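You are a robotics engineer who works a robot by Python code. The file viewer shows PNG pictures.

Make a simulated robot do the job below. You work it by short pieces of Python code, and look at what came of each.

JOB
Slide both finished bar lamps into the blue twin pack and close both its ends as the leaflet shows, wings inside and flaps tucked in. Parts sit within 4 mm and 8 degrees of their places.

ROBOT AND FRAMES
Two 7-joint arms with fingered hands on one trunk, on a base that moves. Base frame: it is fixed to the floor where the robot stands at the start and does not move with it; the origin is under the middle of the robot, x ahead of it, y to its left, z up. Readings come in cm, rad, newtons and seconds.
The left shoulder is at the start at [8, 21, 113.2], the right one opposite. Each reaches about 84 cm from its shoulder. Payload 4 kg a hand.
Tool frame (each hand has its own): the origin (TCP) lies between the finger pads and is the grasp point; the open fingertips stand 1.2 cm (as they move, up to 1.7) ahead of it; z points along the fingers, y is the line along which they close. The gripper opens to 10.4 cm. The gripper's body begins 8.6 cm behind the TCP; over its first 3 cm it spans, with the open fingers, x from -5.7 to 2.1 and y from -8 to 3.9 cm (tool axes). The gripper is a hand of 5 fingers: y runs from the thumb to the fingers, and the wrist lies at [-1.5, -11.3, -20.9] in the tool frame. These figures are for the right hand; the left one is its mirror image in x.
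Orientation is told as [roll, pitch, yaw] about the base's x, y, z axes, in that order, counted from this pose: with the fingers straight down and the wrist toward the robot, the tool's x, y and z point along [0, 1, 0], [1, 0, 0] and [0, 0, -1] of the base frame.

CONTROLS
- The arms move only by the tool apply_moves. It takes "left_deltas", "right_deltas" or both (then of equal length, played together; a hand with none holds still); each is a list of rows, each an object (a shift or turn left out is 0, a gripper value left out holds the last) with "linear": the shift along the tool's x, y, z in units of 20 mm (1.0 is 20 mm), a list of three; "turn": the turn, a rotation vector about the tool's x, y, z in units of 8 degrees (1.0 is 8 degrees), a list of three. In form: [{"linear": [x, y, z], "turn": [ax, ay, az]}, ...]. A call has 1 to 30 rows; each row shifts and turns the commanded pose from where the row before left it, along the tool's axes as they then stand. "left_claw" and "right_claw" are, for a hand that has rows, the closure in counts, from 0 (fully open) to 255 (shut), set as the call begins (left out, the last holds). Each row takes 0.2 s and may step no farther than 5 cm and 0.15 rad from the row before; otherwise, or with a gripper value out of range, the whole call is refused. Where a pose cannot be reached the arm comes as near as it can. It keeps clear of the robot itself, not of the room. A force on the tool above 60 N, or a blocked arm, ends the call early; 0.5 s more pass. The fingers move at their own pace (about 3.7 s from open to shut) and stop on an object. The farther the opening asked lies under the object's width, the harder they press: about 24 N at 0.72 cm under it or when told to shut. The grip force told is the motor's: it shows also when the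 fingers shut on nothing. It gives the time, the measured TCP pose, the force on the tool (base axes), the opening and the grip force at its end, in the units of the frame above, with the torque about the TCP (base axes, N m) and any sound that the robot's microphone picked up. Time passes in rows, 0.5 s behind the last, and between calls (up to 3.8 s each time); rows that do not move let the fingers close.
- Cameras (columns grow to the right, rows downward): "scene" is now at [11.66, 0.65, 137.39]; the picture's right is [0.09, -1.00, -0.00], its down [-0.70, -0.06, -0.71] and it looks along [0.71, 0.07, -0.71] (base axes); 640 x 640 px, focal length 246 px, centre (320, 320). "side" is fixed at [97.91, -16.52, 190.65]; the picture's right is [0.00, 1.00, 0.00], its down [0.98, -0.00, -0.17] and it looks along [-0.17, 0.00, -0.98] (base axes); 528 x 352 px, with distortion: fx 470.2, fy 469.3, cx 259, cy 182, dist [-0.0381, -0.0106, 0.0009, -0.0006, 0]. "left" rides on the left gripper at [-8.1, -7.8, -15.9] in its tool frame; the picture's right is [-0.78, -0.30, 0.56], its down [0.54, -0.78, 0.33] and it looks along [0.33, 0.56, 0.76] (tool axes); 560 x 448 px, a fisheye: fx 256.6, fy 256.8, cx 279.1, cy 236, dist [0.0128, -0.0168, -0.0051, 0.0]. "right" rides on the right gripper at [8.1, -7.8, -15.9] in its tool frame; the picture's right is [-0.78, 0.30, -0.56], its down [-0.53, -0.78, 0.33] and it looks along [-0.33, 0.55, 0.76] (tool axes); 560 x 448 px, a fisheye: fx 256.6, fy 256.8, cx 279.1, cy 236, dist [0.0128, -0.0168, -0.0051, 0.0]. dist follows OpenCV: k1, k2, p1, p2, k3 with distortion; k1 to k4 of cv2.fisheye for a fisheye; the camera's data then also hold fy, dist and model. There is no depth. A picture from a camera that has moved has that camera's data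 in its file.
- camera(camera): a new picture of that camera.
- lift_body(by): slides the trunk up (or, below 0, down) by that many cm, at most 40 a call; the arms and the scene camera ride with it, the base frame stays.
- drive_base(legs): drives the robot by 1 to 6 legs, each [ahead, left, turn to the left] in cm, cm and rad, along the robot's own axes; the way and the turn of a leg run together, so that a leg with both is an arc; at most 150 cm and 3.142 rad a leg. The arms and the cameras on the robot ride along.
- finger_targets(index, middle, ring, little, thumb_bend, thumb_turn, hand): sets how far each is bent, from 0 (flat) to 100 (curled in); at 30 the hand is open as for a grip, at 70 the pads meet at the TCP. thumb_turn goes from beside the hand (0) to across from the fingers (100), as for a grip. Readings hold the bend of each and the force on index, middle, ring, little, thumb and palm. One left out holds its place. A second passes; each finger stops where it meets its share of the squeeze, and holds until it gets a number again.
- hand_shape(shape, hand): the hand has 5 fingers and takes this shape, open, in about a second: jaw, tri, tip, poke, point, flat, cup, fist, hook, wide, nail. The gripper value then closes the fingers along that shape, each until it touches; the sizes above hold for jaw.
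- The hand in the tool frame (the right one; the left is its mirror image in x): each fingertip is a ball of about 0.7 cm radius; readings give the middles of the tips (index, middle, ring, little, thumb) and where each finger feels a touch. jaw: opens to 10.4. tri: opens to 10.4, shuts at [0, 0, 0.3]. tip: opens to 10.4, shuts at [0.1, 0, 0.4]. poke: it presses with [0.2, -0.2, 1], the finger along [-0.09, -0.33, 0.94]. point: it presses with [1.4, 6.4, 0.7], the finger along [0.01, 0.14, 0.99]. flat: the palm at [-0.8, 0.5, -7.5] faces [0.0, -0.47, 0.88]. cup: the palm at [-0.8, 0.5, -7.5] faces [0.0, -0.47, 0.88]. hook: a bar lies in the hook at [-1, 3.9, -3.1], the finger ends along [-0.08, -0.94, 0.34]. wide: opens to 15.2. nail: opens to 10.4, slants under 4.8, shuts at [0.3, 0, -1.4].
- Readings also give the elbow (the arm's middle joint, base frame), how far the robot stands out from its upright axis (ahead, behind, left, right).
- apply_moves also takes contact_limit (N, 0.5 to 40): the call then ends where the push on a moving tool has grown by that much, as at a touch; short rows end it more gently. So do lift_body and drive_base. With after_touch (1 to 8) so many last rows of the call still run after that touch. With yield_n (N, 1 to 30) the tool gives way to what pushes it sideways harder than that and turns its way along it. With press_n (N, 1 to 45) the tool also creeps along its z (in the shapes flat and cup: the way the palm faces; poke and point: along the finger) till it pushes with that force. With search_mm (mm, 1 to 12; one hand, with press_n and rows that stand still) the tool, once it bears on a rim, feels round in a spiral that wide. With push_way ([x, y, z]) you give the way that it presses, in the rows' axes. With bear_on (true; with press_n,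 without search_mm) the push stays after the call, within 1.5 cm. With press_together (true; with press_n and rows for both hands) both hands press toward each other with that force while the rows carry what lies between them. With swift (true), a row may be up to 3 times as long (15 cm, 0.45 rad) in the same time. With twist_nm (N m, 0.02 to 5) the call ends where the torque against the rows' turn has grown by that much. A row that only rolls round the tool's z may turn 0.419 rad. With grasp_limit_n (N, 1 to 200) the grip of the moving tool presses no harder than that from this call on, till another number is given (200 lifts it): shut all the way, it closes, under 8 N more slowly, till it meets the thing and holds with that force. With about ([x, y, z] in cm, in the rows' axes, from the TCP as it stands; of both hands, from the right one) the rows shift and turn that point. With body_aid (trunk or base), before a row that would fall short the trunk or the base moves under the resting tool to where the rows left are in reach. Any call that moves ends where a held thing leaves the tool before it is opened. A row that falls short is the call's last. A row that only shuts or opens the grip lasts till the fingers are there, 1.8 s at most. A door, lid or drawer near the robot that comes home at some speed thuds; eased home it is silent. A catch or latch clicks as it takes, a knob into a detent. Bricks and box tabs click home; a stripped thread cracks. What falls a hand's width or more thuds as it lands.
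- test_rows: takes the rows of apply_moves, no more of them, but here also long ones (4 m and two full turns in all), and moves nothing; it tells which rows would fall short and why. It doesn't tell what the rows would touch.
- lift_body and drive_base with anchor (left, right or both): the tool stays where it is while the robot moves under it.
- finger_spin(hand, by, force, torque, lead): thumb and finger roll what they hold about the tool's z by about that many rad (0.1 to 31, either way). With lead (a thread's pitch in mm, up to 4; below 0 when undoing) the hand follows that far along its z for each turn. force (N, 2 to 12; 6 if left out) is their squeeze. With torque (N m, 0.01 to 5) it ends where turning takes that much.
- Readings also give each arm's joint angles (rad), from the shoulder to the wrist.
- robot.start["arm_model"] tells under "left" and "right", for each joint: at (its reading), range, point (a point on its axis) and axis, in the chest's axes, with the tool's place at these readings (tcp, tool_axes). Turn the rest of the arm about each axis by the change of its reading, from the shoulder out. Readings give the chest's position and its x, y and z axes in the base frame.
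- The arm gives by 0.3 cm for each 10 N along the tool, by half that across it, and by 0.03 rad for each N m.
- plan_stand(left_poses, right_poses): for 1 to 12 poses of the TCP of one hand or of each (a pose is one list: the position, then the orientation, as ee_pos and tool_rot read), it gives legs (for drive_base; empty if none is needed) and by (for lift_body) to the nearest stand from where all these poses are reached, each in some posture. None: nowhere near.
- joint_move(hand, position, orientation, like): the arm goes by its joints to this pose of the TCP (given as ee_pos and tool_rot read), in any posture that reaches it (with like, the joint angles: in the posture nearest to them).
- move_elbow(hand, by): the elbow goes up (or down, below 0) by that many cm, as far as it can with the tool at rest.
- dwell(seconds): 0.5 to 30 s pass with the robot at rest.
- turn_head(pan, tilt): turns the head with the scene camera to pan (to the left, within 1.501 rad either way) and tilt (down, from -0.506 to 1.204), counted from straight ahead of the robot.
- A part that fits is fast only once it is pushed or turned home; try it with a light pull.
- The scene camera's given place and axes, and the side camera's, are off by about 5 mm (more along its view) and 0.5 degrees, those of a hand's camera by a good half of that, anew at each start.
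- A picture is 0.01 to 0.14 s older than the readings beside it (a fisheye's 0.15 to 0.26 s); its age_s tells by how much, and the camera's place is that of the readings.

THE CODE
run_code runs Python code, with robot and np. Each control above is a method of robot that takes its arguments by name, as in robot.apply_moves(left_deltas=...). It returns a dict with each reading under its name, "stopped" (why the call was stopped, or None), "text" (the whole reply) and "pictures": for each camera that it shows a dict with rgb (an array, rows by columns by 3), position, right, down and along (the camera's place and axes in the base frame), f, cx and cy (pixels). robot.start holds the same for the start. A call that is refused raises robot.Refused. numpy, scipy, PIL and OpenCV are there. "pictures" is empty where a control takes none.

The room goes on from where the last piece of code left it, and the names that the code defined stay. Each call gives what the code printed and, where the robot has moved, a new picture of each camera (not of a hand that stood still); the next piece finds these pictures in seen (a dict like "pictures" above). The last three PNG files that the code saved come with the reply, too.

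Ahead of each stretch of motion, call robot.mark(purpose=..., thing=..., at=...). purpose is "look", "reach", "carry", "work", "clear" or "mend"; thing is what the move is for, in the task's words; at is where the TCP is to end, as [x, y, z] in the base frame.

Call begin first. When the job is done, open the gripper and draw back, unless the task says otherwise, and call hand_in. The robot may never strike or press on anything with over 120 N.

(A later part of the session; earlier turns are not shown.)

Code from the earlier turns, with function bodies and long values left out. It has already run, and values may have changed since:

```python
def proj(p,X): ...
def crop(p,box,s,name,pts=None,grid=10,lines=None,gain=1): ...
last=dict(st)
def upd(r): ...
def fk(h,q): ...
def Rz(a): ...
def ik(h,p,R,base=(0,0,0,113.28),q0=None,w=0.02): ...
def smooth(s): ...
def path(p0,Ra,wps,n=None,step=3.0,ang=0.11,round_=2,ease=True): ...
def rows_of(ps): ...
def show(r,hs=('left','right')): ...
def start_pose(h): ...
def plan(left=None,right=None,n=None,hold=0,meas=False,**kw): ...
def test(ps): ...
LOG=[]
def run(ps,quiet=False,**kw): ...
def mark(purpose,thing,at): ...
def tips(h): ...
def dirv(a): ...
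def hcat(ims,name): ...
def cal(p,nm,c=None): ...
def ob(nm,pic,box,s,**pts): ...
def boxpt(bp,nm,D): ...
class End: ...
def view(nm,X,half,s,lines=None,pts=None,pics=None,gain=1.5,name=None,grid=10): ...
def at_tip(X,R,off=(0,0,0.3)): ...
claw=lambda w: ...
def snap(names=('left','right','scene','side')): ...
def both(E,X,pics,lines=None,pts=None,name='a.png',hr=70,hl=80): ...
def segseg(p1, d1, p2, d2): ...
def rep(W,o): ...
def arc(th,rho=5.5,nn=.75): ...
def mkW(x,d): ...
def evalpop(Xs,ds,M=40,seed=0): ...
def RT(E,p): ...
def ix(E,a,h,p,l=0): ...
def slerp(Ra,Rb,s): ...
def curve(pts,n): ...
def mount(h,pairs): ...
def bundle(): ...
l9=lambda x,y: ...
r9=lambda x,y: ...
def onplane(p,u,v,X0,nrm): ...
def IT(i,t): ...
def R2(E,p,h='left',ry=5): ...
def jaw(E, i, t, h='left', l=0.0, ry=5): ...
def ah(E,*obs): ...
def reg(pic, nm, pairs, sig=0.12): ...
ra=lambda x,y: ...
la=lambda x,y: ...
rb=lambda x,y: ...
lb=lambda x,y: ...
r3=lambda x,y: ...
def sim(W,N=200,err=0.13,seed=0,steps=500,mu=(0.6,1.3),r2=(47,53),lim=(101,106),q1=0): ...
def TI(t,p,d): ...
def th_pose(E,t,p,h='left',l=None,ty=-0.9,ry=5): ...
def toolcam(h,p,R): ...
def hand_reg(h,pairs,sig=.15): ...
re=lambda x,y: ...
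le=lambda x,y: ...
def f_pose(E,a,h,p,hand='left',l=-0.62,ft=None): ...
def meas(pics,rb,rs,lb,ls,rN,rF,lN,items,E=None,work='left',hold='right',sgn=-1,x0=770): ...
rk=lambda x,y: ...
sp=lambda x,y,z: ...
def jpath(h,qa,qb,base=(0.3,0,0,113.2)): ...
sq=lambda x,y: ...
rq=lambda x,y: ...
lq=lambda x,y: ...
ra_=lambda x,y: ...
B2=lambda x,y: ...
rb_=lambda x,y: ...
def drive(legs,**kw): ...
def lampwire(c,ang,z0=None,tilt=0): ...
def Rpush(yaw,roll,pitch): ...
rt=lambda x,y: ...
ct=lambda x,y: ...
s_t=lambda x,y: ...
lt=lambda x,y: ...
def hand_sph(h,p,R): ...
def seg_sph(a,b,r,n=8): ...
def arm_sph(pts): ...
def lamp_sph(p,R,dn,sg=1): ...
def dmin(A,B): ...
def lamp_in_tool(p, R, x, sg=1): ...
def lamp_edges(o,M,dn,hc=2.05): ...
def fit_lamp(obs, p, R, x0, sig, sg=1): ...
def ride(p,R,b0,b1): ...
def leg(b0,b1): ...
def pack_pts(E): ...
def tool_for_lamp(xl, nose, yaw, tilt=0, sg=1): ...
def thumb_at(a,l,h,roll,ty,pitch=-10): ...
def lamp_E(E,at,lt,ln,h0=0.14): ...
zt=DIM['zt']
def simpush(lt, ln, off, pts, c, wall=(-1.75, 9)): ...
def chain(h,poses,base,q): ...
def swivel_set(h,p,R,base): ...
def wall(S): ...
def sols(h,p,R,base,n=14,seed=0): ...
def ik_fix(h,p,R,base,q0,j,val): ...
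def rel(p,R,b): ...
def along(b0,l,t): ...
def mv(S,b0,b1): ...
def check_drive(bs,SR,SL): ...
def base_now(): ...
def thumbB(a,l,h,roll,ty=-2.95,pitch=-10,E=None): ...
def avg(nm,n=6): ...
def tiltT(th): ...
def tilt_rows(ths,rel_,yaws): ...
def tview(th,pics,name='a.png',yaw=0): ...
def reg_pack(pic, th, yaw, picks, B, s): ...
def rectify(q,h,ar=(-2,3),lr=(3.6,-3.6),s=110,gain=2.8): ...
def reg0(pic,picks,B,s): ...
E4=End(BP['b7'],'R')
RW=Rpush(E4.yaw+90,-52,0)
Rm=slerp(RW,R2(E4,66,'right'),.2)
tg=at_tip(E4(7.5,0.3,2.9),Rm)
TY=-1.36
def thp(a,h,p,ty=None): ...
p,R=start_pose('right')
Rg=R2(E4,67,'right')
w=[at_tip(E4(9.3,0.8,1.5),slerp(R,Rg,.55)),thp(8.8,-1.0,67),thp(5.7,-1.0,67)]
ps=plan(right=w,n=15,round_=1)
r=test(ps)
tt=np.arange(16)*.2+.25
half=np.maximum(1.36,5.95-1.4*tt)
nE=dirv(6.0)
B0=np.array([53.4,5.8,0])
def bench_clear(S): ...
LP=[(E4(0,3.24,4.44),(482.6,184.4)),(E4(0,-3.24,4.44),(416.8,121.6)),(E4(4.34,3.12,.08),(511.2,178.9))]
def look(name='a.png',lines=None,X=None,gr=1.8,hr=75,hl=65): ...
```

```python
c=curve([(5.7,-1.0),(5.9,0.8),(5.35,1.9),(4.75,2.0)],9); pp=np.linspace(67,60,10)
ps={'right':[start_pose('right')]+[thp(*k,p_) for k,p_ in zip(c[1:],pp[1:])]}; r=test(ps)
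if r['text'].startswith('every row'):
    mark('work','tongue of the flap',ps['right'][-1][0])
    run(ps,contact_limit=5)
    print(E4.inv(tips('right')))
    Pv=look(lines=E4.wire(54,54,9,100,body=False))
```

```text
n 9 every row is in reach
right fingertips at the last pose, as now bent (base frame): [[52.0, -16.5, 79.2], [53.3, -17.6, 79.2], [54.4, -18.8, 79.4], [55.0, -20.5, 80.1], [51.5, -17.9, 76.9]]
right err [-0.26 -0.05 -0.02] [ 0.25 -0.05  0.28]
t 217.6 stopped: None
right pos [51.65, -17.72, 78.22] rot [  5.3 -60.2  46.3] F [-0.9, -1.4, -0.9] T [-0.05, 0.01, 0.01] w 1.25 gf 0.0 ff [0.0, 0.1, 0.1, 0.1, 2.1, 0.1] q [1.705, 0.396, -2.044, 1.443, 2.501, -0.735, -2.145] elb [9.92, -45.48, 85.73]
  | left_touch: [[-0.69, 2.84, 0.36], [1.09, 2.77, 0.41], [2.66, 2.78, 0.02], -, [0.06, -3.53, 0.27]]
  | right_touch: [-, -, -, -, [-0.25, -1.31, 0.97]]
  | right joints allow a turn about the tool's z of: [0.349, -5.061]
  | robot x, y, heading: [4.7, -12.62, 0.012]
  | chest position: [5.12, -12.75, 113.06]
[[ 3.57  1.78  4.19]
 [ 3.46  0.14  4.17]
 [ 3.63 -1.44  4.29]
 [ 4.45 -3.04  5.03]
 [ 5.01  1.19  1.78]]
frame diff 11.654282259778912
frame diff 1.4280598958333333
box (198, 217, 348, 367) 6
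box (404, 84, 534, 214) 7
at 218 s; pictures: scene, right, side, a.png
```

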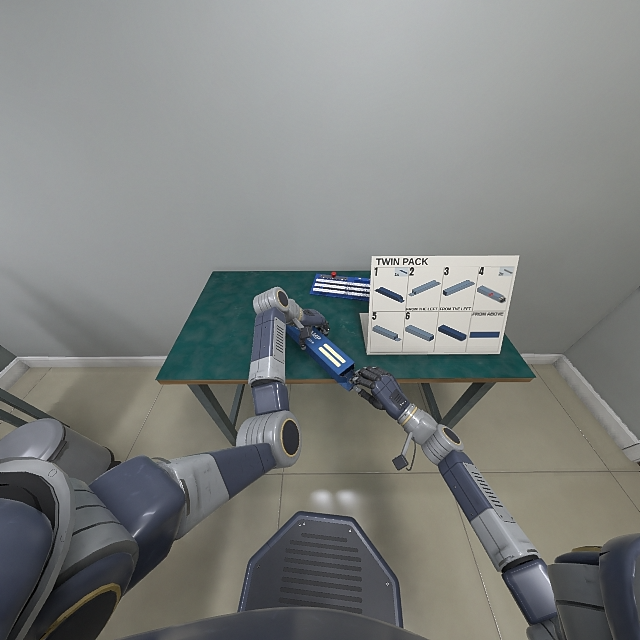

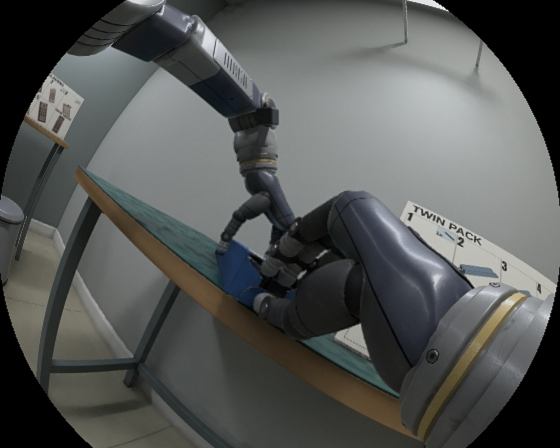

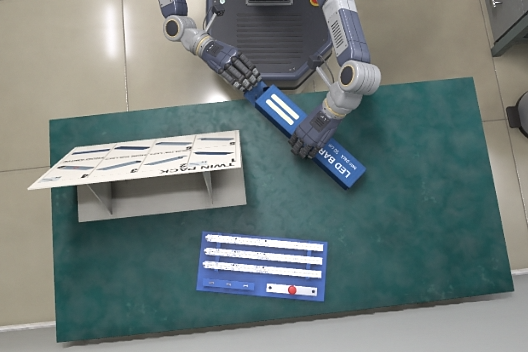

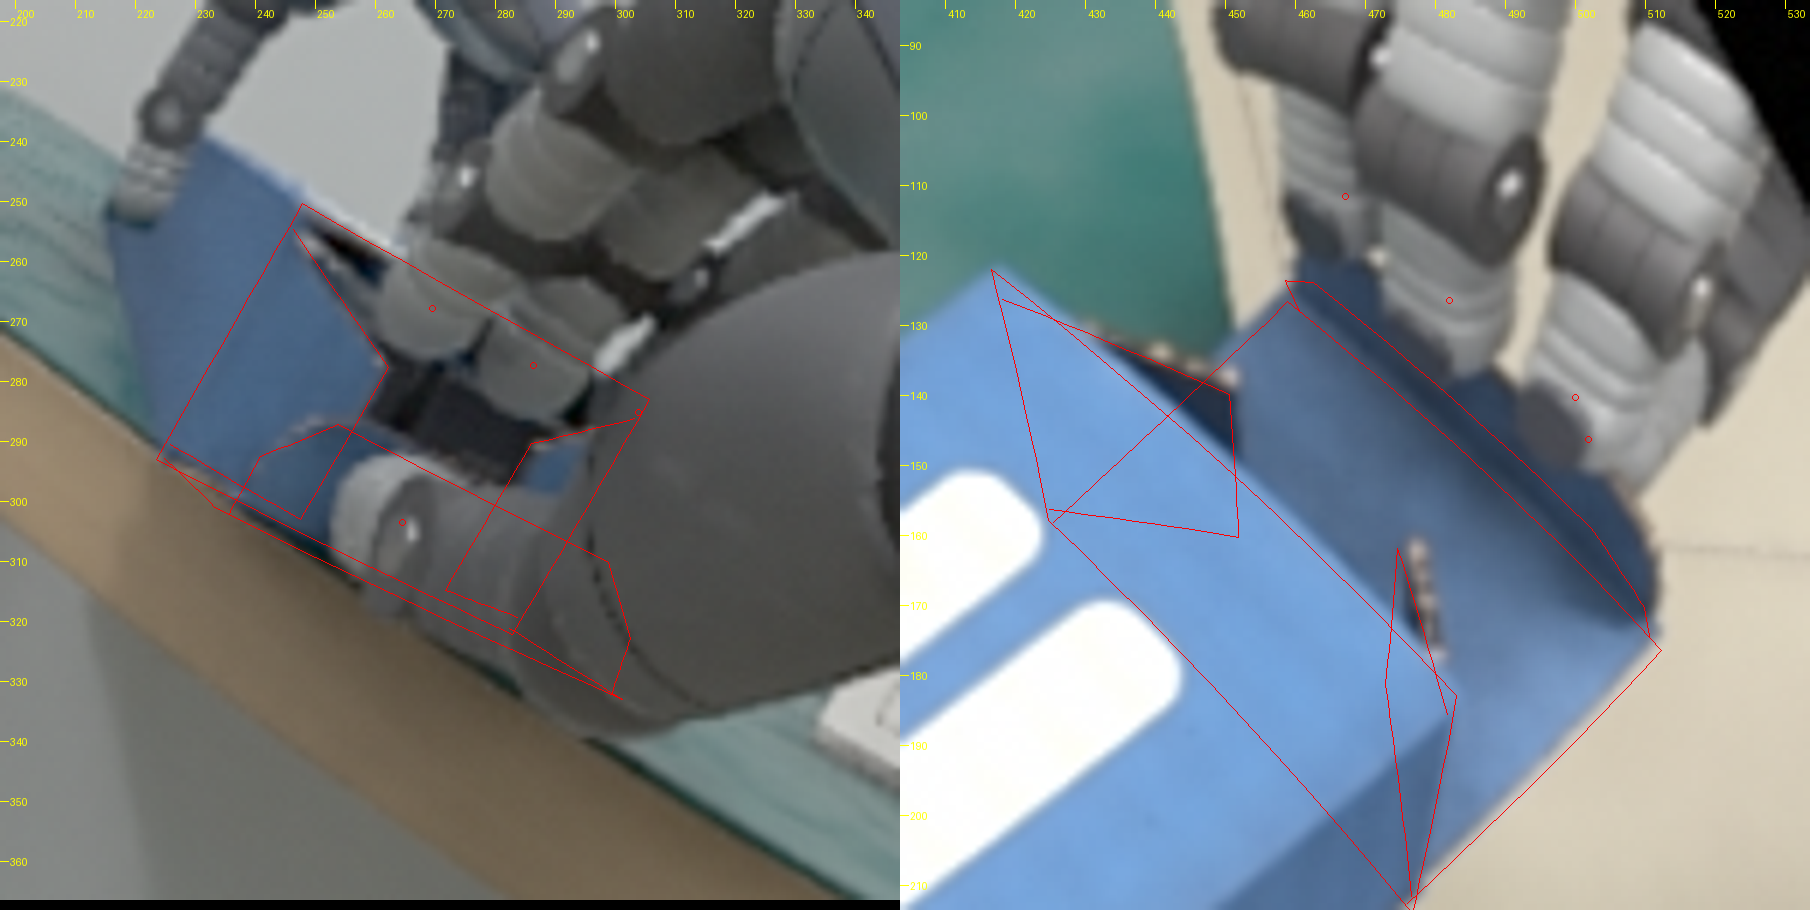

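```python
K=[(4.58,2.1,60),(4.43,2.15,60),(4.43,2.15,60),(5.0,1.9,60),(5.6,1.3,61),(5.85,0.35,62),(5.35,-0.5,63),(4.5,-0.85,64),(3.6,-0.85,64),(2.8,-0.82,63.5),(2.15,-0.78,63)]
ps={'right':[start_pose('right')]+[thp(*k) for k in K]}; r=test(ps)
print(bench_clear(np.c_[ps['right'][-1][0]+np.array([[0,-1.3,.7],[0,-2,-1.5],[-4.2,1.5,-1.2],[-5,0,-8]])@ps['right'][-1][1].T,[.7,.9,.7,1.5]]))
if r['text'].startswith('every row'):
    mark('work','wings and flap',ps['right'][-1][0])
    run(ps,contact_limit=6)
    print(E4.inv(tips('right')))
    Pw=look(lines=E4.wire(82,82,0,50,body=False))
```

```text
n 11 every row is in reach
right fingertips at the last pose, as now bent (base frame): [[53.7, -14.7, 76.5], [55.1, -15.8, 76.5], [56.1, -17.1, 76.7], [56.7, -18.8, 77.3], [53.3, -16.1, 74.1]]
1.3232700012417917
right err [ 0.02 -0.03  0.05] [ 0.42 -0.09  0.26]
t 221.3 stopped: None
right pos [53.68, -15.87, 75.53] rot [  5.5 -63.4  46.1] F [0.0, -1.5, 0.1] T [0.02, -0.01, 0.02] w 1.15 gf 0.1 ff [0.3, 0.1, 0.1, 0.0, 0.0, 0.0] q [1.501, 0.25, -1.785, 1.229, 2.47, -0.874, -2.239] elb [11.84, -41.57, 84.05]
  | left_touch: [[-0.62, 2.91, 0.37], [1.09, 2.89, 0.41], [2.68, 2.78, -0.02], -, [0.02, -3.59, 0.34]]
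  | right joints allow a turn about the tool's z of: [0.349, -2.269]
  | robot x, y, heading: [4.7, -12.62, 0.012]
  | chest position: [5.05, -12.71, 113.23]
[[ 0.88  1.59  1.55]
 [ 0.77 -0.05  1.53]
 [ 0.95 -1.63  1.65]
 [ 1.81 -3.23  2.33]
 [ 2.18  1.   -0.79]]
frame diff 1.7797778486394558
frame diff 9.700156781462585
box (225, 195, 375, 345) 6
box (404, 84, 534, 214) 7
at 221 s; pictures: scene, right, side, a.png
```

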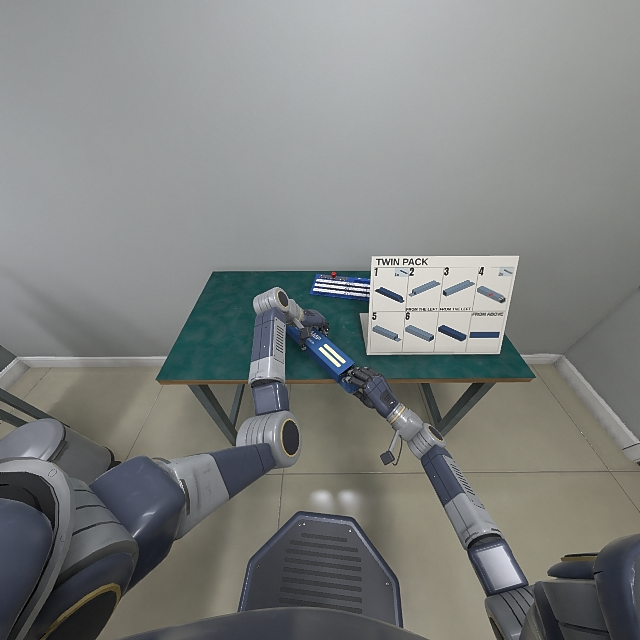

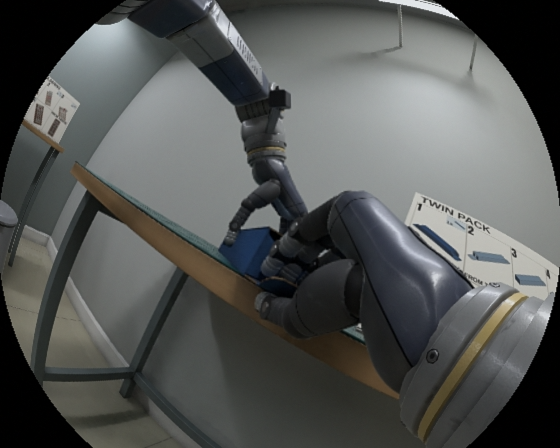

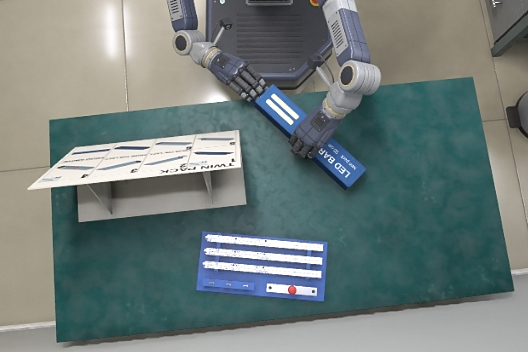

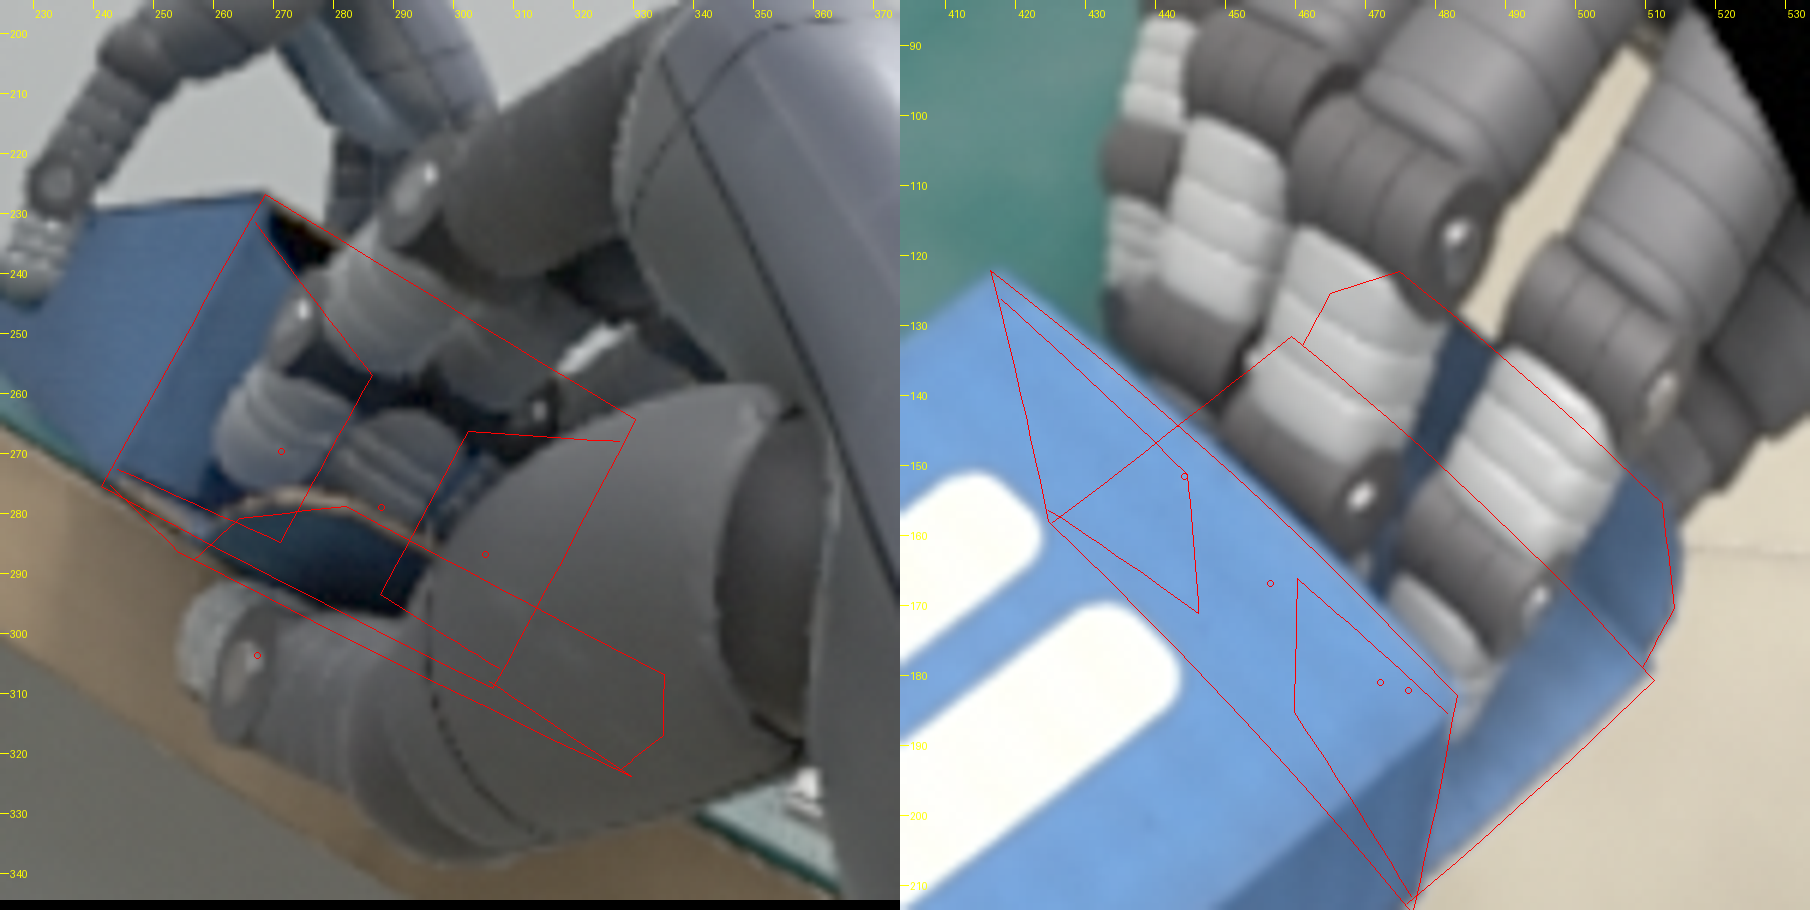

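```python
import inspect
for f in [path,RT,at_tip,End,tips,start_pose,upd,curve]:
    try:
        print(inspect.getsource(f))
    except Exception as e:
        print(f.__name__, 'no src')
S=look('a.png',lines=E4.wire(85,85,1,50))
print([E4.inv(t).round(2) for t in tips('right')])
ps=plan(right=[thp(2.33,0.2,58),thp(2.4,1.32,54)],step=0.6)
test(ps)
```

```text
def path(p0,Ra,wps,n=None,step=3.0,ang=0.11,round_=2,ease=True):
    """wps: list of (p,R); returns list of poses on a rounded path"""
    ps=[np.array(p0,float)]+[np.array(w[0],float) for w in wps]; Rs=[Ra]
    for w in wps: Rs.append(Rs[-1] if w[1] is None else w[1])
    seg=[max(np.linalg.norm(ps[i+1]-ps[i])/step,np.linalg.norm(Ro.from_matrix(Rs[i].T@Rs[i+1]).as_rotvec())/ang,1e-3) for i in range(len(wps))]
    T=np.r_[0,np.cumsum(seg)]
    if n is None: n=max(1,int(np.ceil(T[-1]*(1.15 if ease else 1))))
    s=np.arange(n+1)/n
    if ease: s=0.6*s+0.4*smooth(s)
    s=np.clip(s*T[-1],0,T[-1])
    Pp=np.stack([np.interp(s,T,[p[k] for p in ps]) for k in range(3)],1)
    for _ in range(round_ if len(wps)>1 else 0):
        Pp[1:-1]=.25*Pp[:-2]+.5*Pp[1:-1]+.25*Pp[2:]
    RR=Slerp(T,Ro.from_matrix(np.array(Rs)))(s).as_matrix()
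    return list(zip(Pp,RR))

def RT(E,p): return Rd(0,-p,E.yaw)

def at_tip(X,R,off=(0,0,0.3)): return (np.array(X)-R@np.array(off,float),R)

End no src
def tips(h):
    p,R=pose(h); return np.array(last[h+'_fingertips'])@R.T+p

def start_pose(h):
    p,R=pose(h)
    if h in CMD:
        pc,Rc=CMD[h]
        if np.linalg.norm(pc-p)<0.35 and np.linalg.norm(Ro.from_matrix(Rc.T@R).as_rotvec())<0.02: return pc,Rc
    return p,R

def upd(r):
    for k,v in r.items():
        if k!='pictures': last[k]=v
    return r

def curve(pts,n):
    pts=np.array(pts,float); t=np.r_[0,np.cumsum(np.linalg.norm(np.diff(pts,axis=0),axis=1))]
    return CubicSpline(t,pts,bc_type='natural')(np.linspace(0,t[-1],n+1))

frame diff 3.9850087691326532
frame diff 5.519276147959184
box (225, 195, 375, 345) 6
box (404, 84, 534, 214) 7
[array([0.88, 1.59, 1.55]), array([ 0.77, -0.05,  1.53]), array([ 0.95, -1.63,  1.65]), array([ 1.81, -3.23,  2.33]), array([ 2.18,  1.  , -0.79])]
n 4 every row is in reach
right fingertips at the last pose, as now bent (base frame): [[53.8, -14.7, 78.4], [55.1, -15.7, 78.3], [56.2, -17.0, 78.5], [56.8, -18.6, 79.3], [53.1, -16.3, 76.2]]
at 221 s; pictures: scene, side, a.png
```

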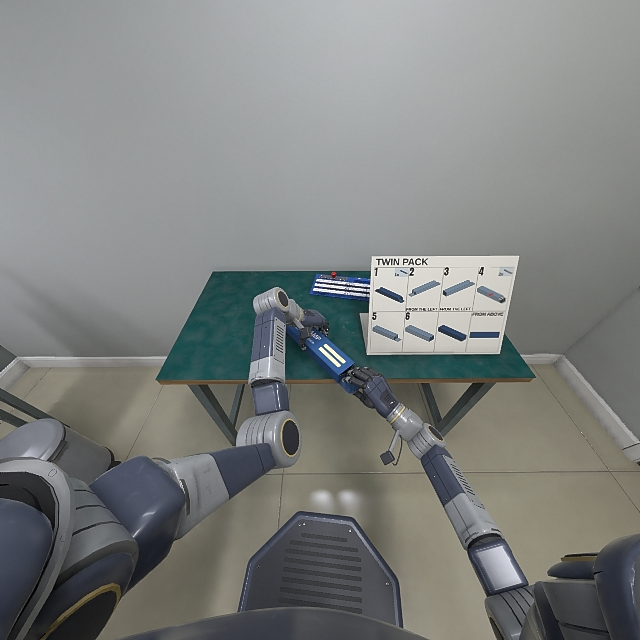

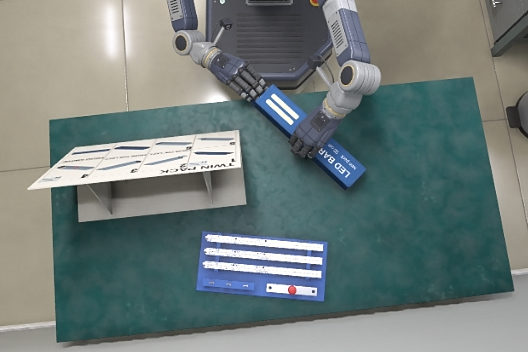

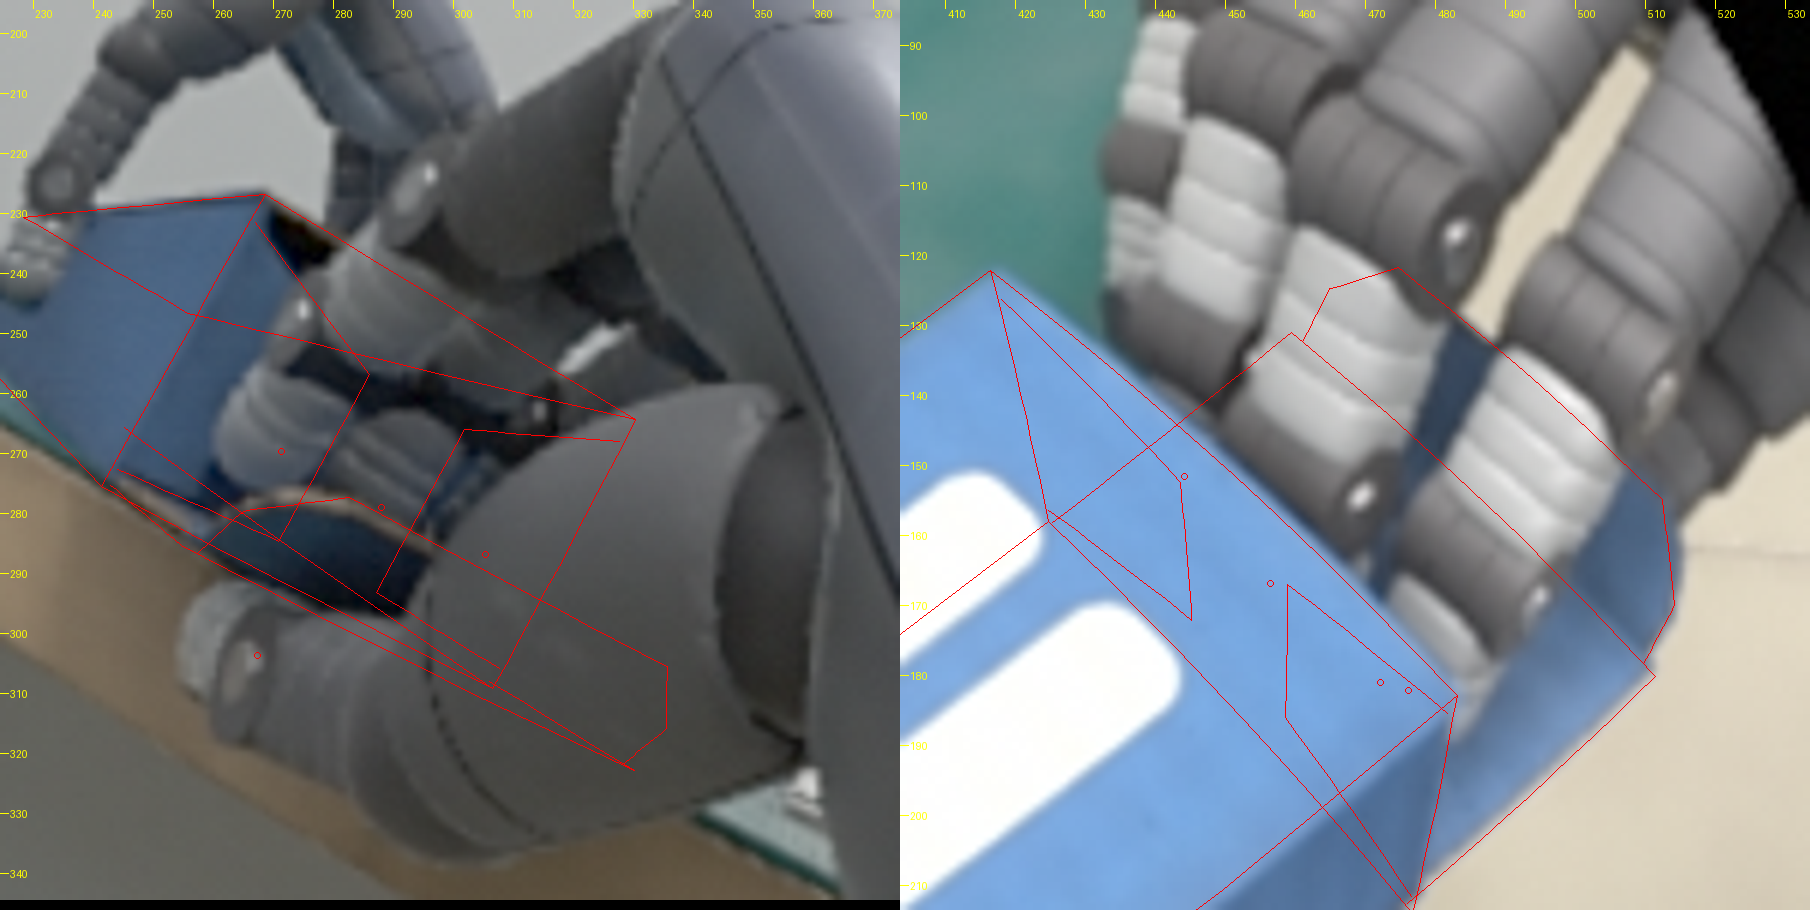

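```python
ft=np.array(last['right_fingertips']); print(ft)
def tp(P): return np.array([E4.inv(t) for t in ft@P[1].T+P[0]])
wps=[thp(2.25,-0.1,60),thp(2.39,0.92,55),thp(2.42,1.32,54)]
ps=plan(right=wps,step=0.45)
for P in ps['right']: 
    t=tp(P); print(t[[0,1,2,4]][:,[0,2]].round(2).tolist())
test(ps)
```

```text
[[ 0.52  1.25  0.41]
 [-1.12  1.29  0.36]
 [-2.68  1.31  0.  ]
 [-4.17  1.54 -1.22]
 [-0.06 -1.42  0.24]]
[[0.86, 1.49], [0.76, 1.49], [0.95, 1.61], [2.18, -0.83]]
[[0.86, 1.77], [0.76, 1.76], [0.94, 1.89], [2.22, -0.52]]
[[0.85, 2.09], [0.75, 2.07], [0.93, 2.2], [2.28, -0.17]]
[[0.83, 2.43], [0.73, 2.41], [0.91, 2.55], [2.34, 0.22]]
[[0.81, 2.77], [0.71, 2.75], [0.88, 2.89], [2.39, 0.61]]
[[0.8, 3.08], [0.7, 3.06], [0.87, 3.2], [2.44, 0.97]]
[[0.79, 3.36], [0.69, 3.34], [0.86, 3.49], [2.46, 1.27]]
n 6 every row is in reach
right fingertips at the last pose, as now bent (base frame): [[53.8, -14.7, 78.4], [55.1, -15.7, 78.3], [56.2, -17.0, 78.6], [56.8, -18.6, 79.3], [53.1, -16.3, 76.2]]
at 221 s; pictures: scene, side
```

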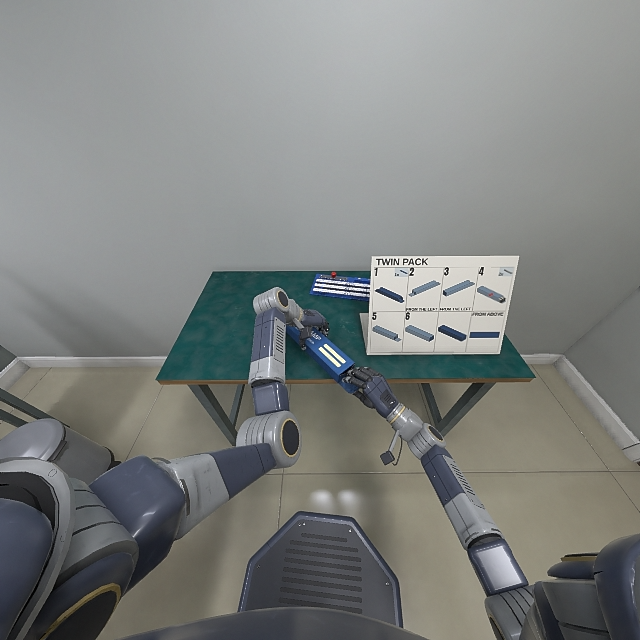

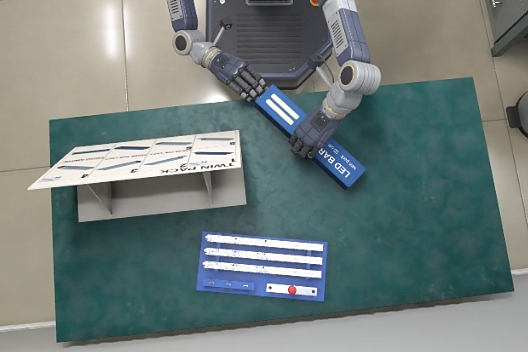

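```python
wps=[thp(2.28,-0.1,60),thp(2.42,0.92,55),thp(2.46,1.32,54)]
ps=plan(right=wps,step=0.45)
mark('work','right flap of the twin pack',wps[-1][0])
r=run(ps,contact_limit=6)
print([E4.inv(t).round(2) for t in tips('right')])
S=look('a.png',lines=E4.wire(85,85,44,50))
```

```text
right err [-0.04  0.08  0.07] [ 0.23 -0.14  0.3 ]
t 223.0 stopped: None
right pos [53.54, -15.83, 77.58] rot [  5.1 -54.3  46.5] F [-0.3, -0.5, -0.8] T [-0.01, -0.01, -0.03] w 1.33 gf 0.0 ff [0.2, 0.0, 0.4, 0.0, 0.7, 0.0] q [1.501, 0.415, -1.923, 1.461, 2.412, -0.578, -2.019] elb [12.48, -46.39, 85.79]
  | left_touch: [[-0.55, 2.86, 0.44], [1.11, 2.8, 0.48], [2.7, 2.8, 0.03], -, [-0.06, -3.57, 0.24]]
  | right_touch: [-, -, -, -, [0.16, -0.87, 0.44]]
  | right joints allow a turn about the tool's z of: [0.524, -5.061]
  | robot x, y, heading: [4.7, -12.62, 0.012]
  | chest position: [5.06, -12.73, 113.19]
[array([0.81, 1.72, 3.44]), array([0.7 , 0.09, 3.42]), array([ 0.86, -1.5 ,  3.56]), array([ 1.6 , -3.09,  4.38]), array([2.48, 1.28, 1.27])]
frame diff 2.9329453656462583
frame diff 2.7101642219387756
box (212, 218, 362, 368) 6
box (404, 84, 534, 214) 7
at 223 s; pictures: scene, right, side, a.png
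```

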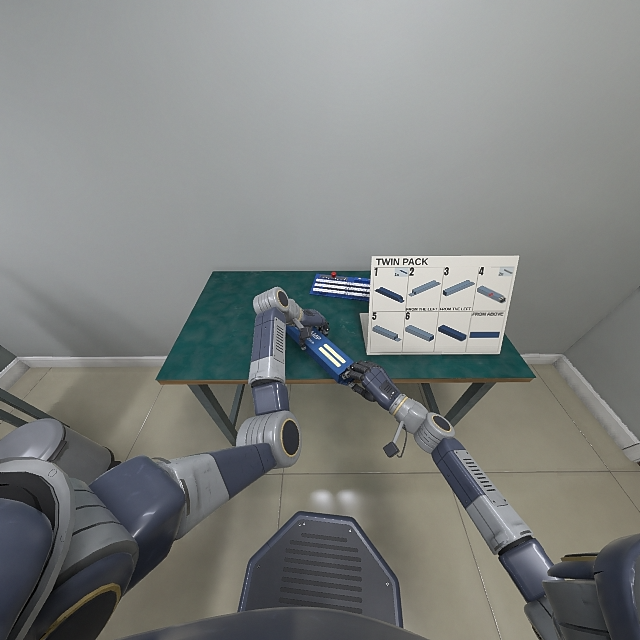

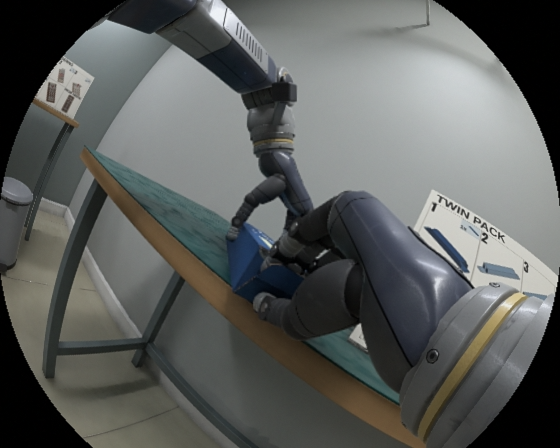

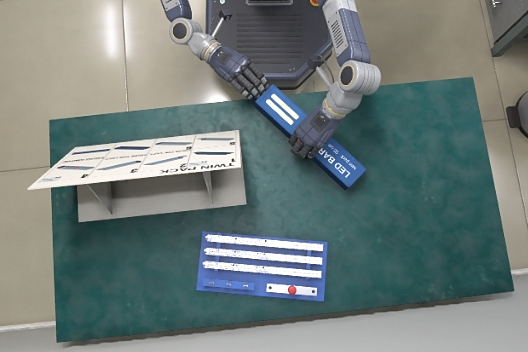

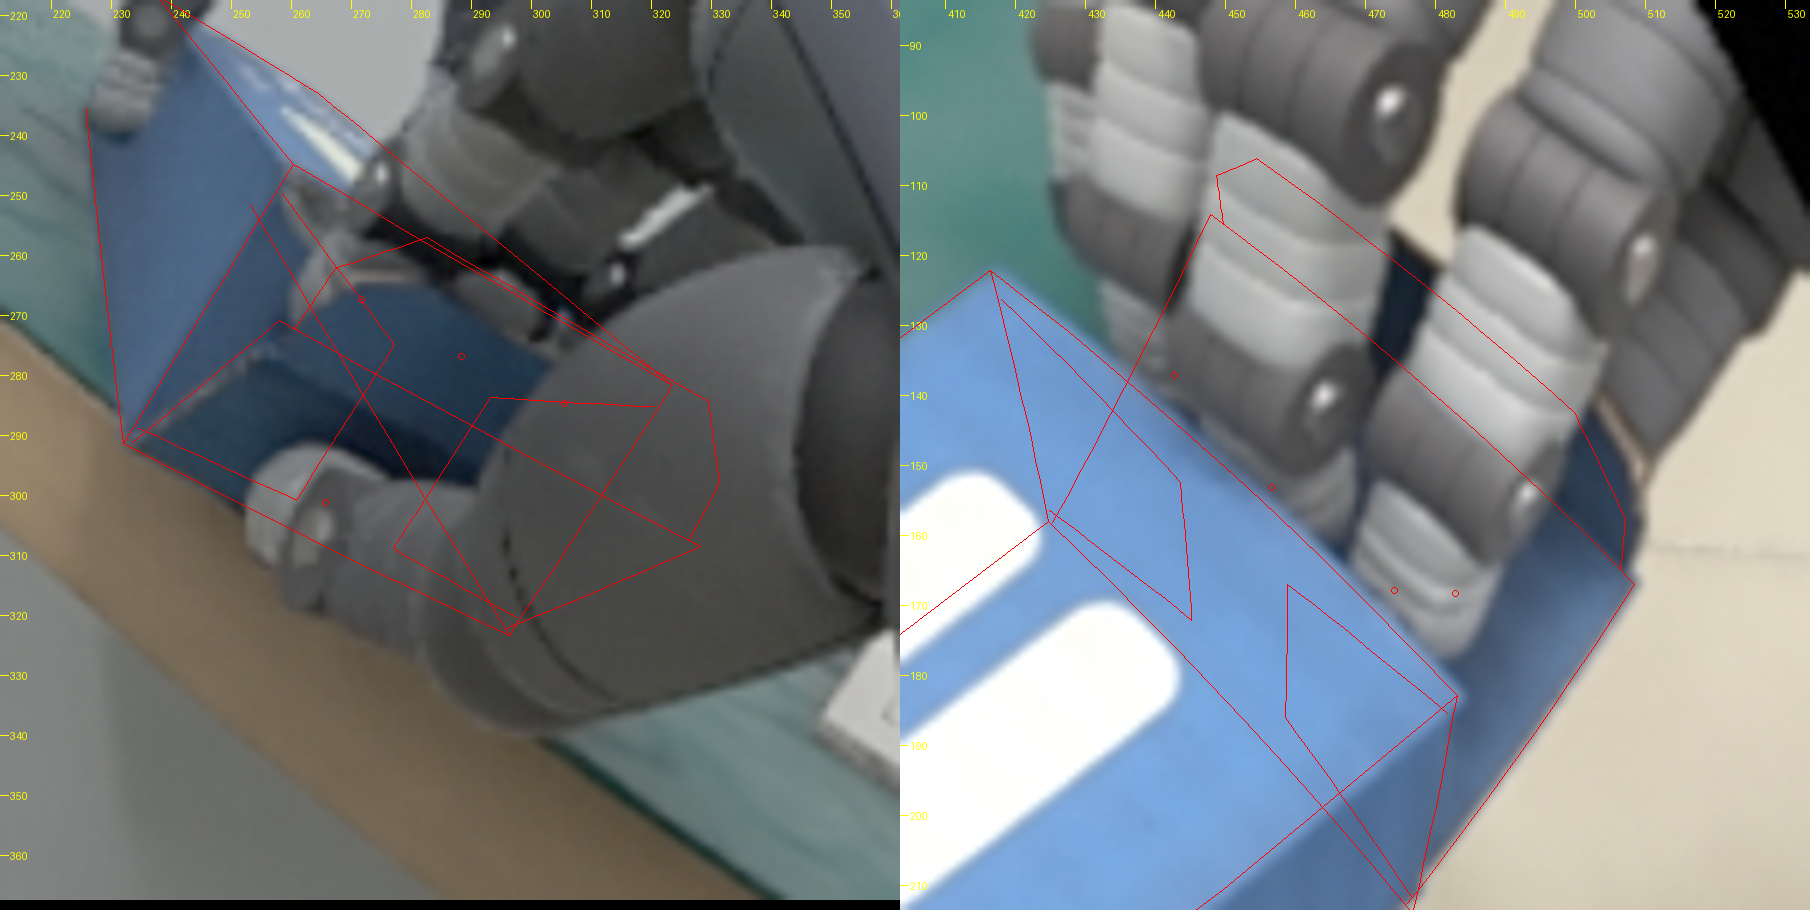

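```python
wps=[thp(2.62,1.85,54),thp(2.85,2.55,54.5)]
ps=plan(right=wps,step=0.4)
for P in ps['right']: 
    t=tp(P); print(t[[0,1,2,4]][:,[0,2]].round(2).tolist())
r0=test(ps)
if r0['text'].startswith('every row'):
    mark('work','right flap of the twin pack',wps[-1][0])
    r=run(ps,contact_limit=6)
    print([E4.inv(t).round(2) for t in tips('right')])
    S=look('a.png',lines=E4.wire(75,75,53,50))
```

```text
[[0.83, 3.36], [0.73, 3.34], [0.9, 3.49], [2.5, 1.27]]
[[0.93, 3.66], [0.83, 3.64], [1.0, 3.79], [2.59, 1.57]]
[[1.03, 3.99], [0.93, 3.96], [1.1, 4.11], [2.69, 1.89]]
[[1.14, 4.31], [1.04, 4.29], [1.21, 4.43], [2.79, 2.21]]
[[1.24, 4.61], [1.14, 4.59], [1.31, 4.73], [2.89, 2.5]]
n 4 every row is in reach
right fingertips at the last pose, as now bent (base frame): [[53.5, -15.0, 79.6], [54.8, -16.1, 79.6], [55.9, -17.3, 79.8], [56.5, -18.9, 80.6], [52.7, -16.5, 77.5]]
right err [-0.05 -0.05  0.12] [-0.07 -0.22  0.27]
t 224.5 stopped: None
right pos [53.25, -16.25, 78.86] rot [  4.6 -54.6  46.8] F [-0.5, -0.4, 0.0] T [0.02, 0.04, 0.07] w 1.29 gf 0.1 ff [0.0, 0.0, 0.0, 0.0, 0.6, 0.0] q [1.525, 0.44, -1.944, 1.508, 2.405, -0.56, -1.991] elb [11.59, -47.09, 86.41]
  | left_touch: [[-0.56, 2.87, 0.41], [1.16, 2.8, 0.37], [2.71, 2.77, 0.05], -, [0.03, -3.59, 0.29]]
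  | right_touch: [-, -, -, -, [0.02, -0.61, 0.48]]
  | right joints allow a turn about the tool's z of: [0.524, -5.061]
  | robot x, y, heading: [4.7, -12.62, 0.012]
  | chest position: [5.06, -12.71, 113.19]
[array([1.26, 1.7 , 4.78]), array([1.21, 0.01, 4.71]), array([ 1.37, -1.58,  4.86]), array([ 2.12, -3.17,  5.68]), array([2.86, 1.12, 2.48])]
frame diff 4.908003826530612
frame diff 0.9199112457482993
box (201, 228, 351, 378) 6
box (404, 84, 534, 214) 7
at 225 s; pictures: scene, right, side, a.png
```

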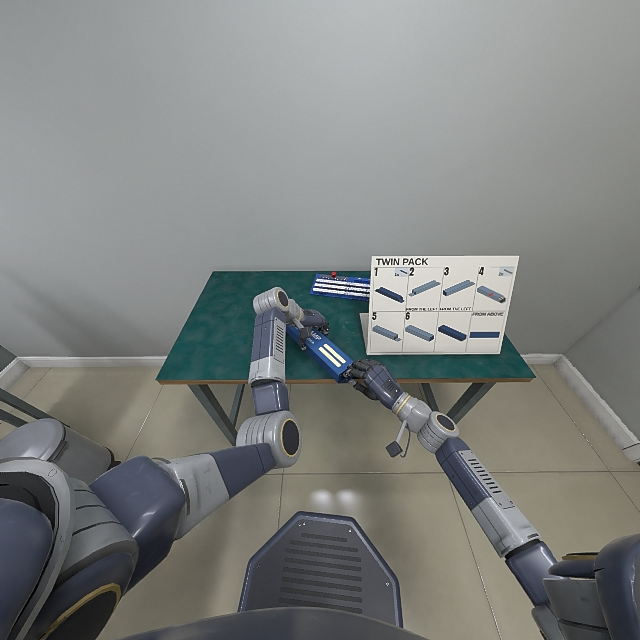

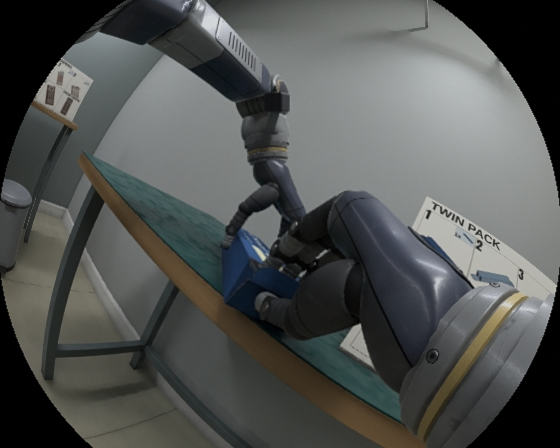

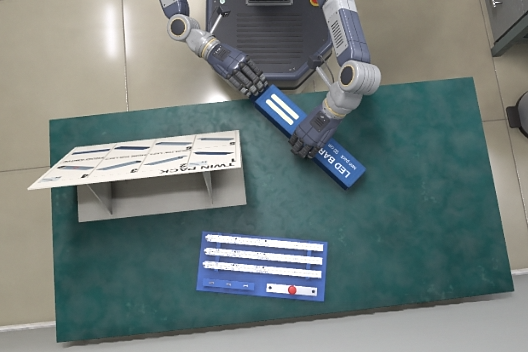

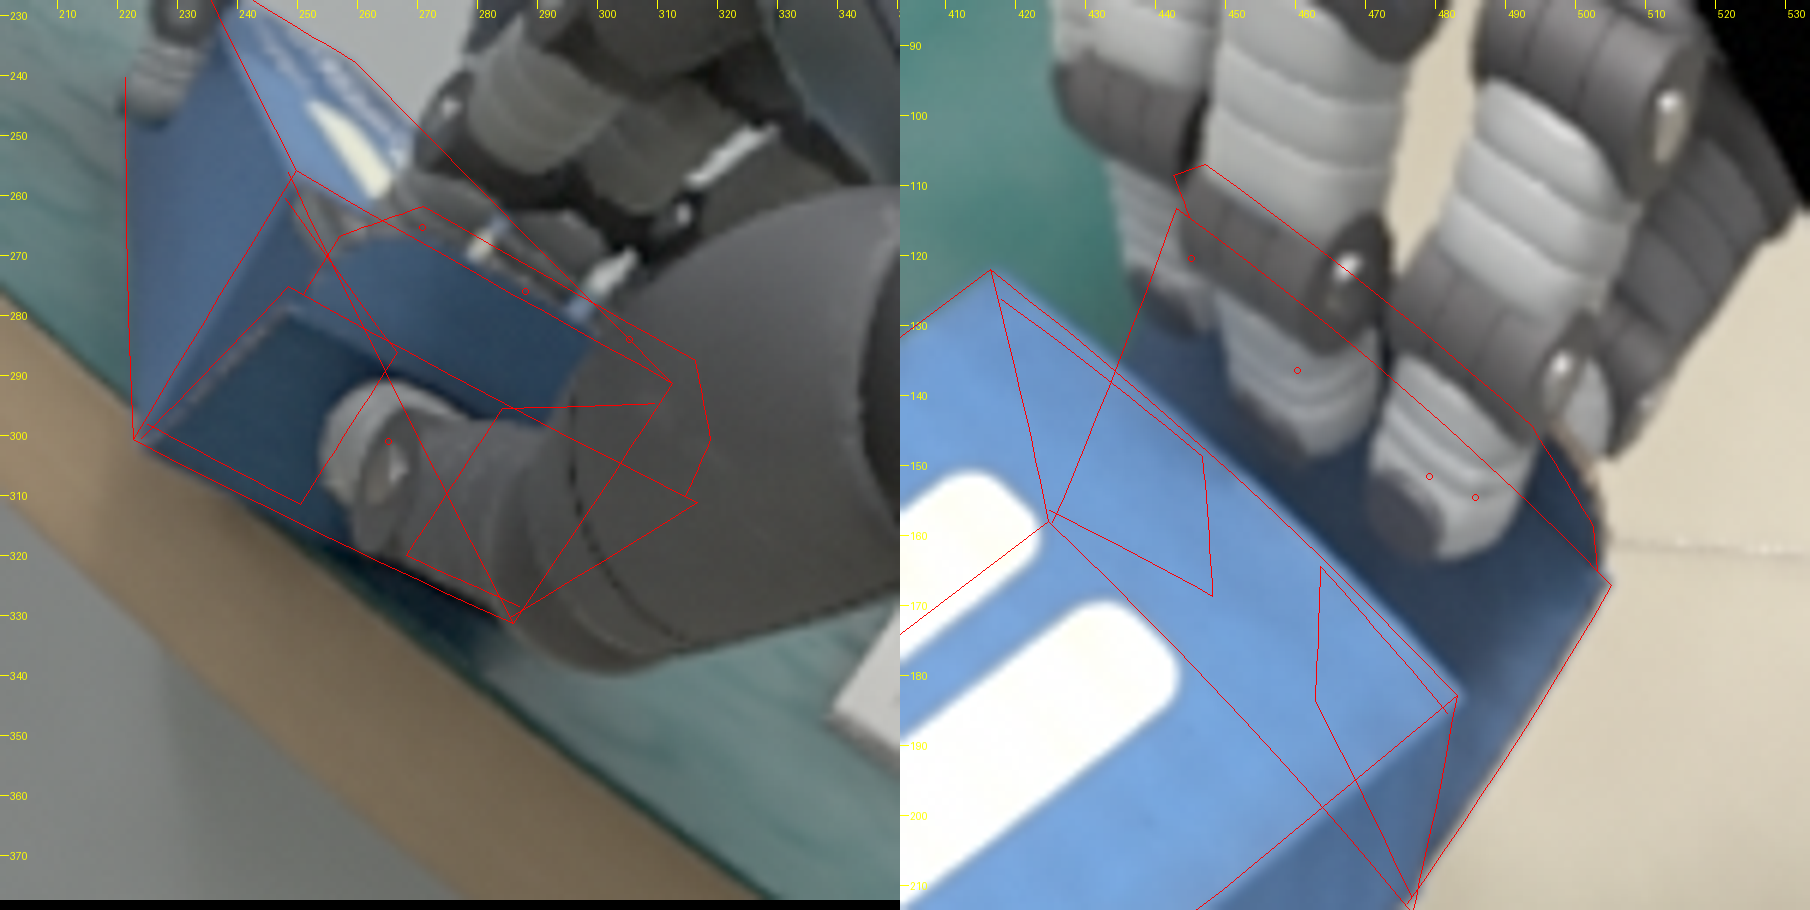

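```python
mark('work','right flap of the twin pack',thp(1.33,3.72,71.5,-1.55)[0])
r=upd(robot.finger_targets(index=46,middle=46,ring=46,little=46,hand='right')); LOG.append(r); show(r,['right'])
ft=np.array(last['right_fingertips']); print(ft,last['right_bend'])
print([E4.inv(t).round(2) for t in tips('right')])
ty=ft[4,1]
wps=[thp(2.2,3.2,62,ty),thp(1.33,3.72,71.5,ty)]
ps=plan(right=wps,step=0.4,ang=0.06)
for P in ps['right']: 
    t=tp(P); print(t[[0,1,2,4]][:,[0,2]].round(2).tolist())
r0=test(ps)
S=look('a.png',lines=E4.wire(75,75,52,50))
```

```text
t 226.0 stopped: None
right pos [53.26, -16.26, 78.86] rot [  4.6 -54.6  46.7] F [-0.4, -0.6, -0.4] T [-0.02, 0.01, 0.0] w 3.61 gf 0.3 ff [0.1, 0.0, 0.0, 0.0, 0.5, 0.1] q [1.525, 0.44, -1.944, 1.508, 2.405, -0.562, -1.991] elb [11.59, -47.09, 86.41]
  | left_touch: [[-0.54, 2.79, 0.36], [1.06, 2.81, 0.42], [2.71, 2.73, -0.02], -, [0.01, -3.57, 0.39]]
  | right_touch: [-, -, -, -, [-0.03, -0.62, 0.5]]
  | robot x, y, heading: [4.7, -12.62, 0.012]
  | chest position: [5.06, -12.72, 113.19]
[[ 0.67  3.73  0.38]
 [-1.06  3.7   0.42]
 [-2.71  3.79  0.06]
 [-4.22  4.01 -1.19]
 [ 0.01 -1.48  0.41]] [47.0, 47.0, 47.0, 47.0, 66.0, 100.0]
[array([-0.09,  1.79,  6.77]), array([-0.23,  0.07,  6.64]), array([-0.11, -1.61,  6.85]), array([ 0.67, -3.22,  7.68]), array([2.86, 1.11, 2.48])]
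[[-0.16, 6.65], [-0.3, 6.52], [-0.18, 6.72], [2.79, 2.36]]
[[-0.22, 6.94], [-0.36, 6.81], [-0.23, 7.0], [2.61, 2.56]]
[[-0.26, 7.27], [-0.4, 7.14], [-0.27, 7.33], [2.39, 2.78]]
[[-0.3, 7.61], [-0.45, 7.49], [-0.31, 7.68], [2.14, 3.01]]
[[-0.33, 7.94], [-0.49, 7.83], [-0.33, 8.01], [1.87, 3.22]]
[[-0.35, 8.22], [-0.51, 8.12], [-0.35, 8.29], [1.61, 3.39]]
[[-0.36, 8.45], [-0.53, 8.36], [-0.36, 8.52], [1.38, 3.54]]
[[-0.39, 8.64], [-0.56, 8.55], [-0.39, 8.7], [1.18, 3.67]]
n 7 every row is in reach
right fingertips at the last pose, as now bent (base frame): [[54.6, -13.8, 83.6], [55.9, -14.9, 83.6], [57.0, -16.2, 83.7], [57.5, -17.9, 84.3], [53.9, -15.4, 78.8]]
frame diff 5.549437978316327
frame diff 1.1457908163265307
box (201, 228, 351, 378) 6
box (404, 84, 534, 214) 7
at 226 s; pictures: scene, right, side, a.png
```

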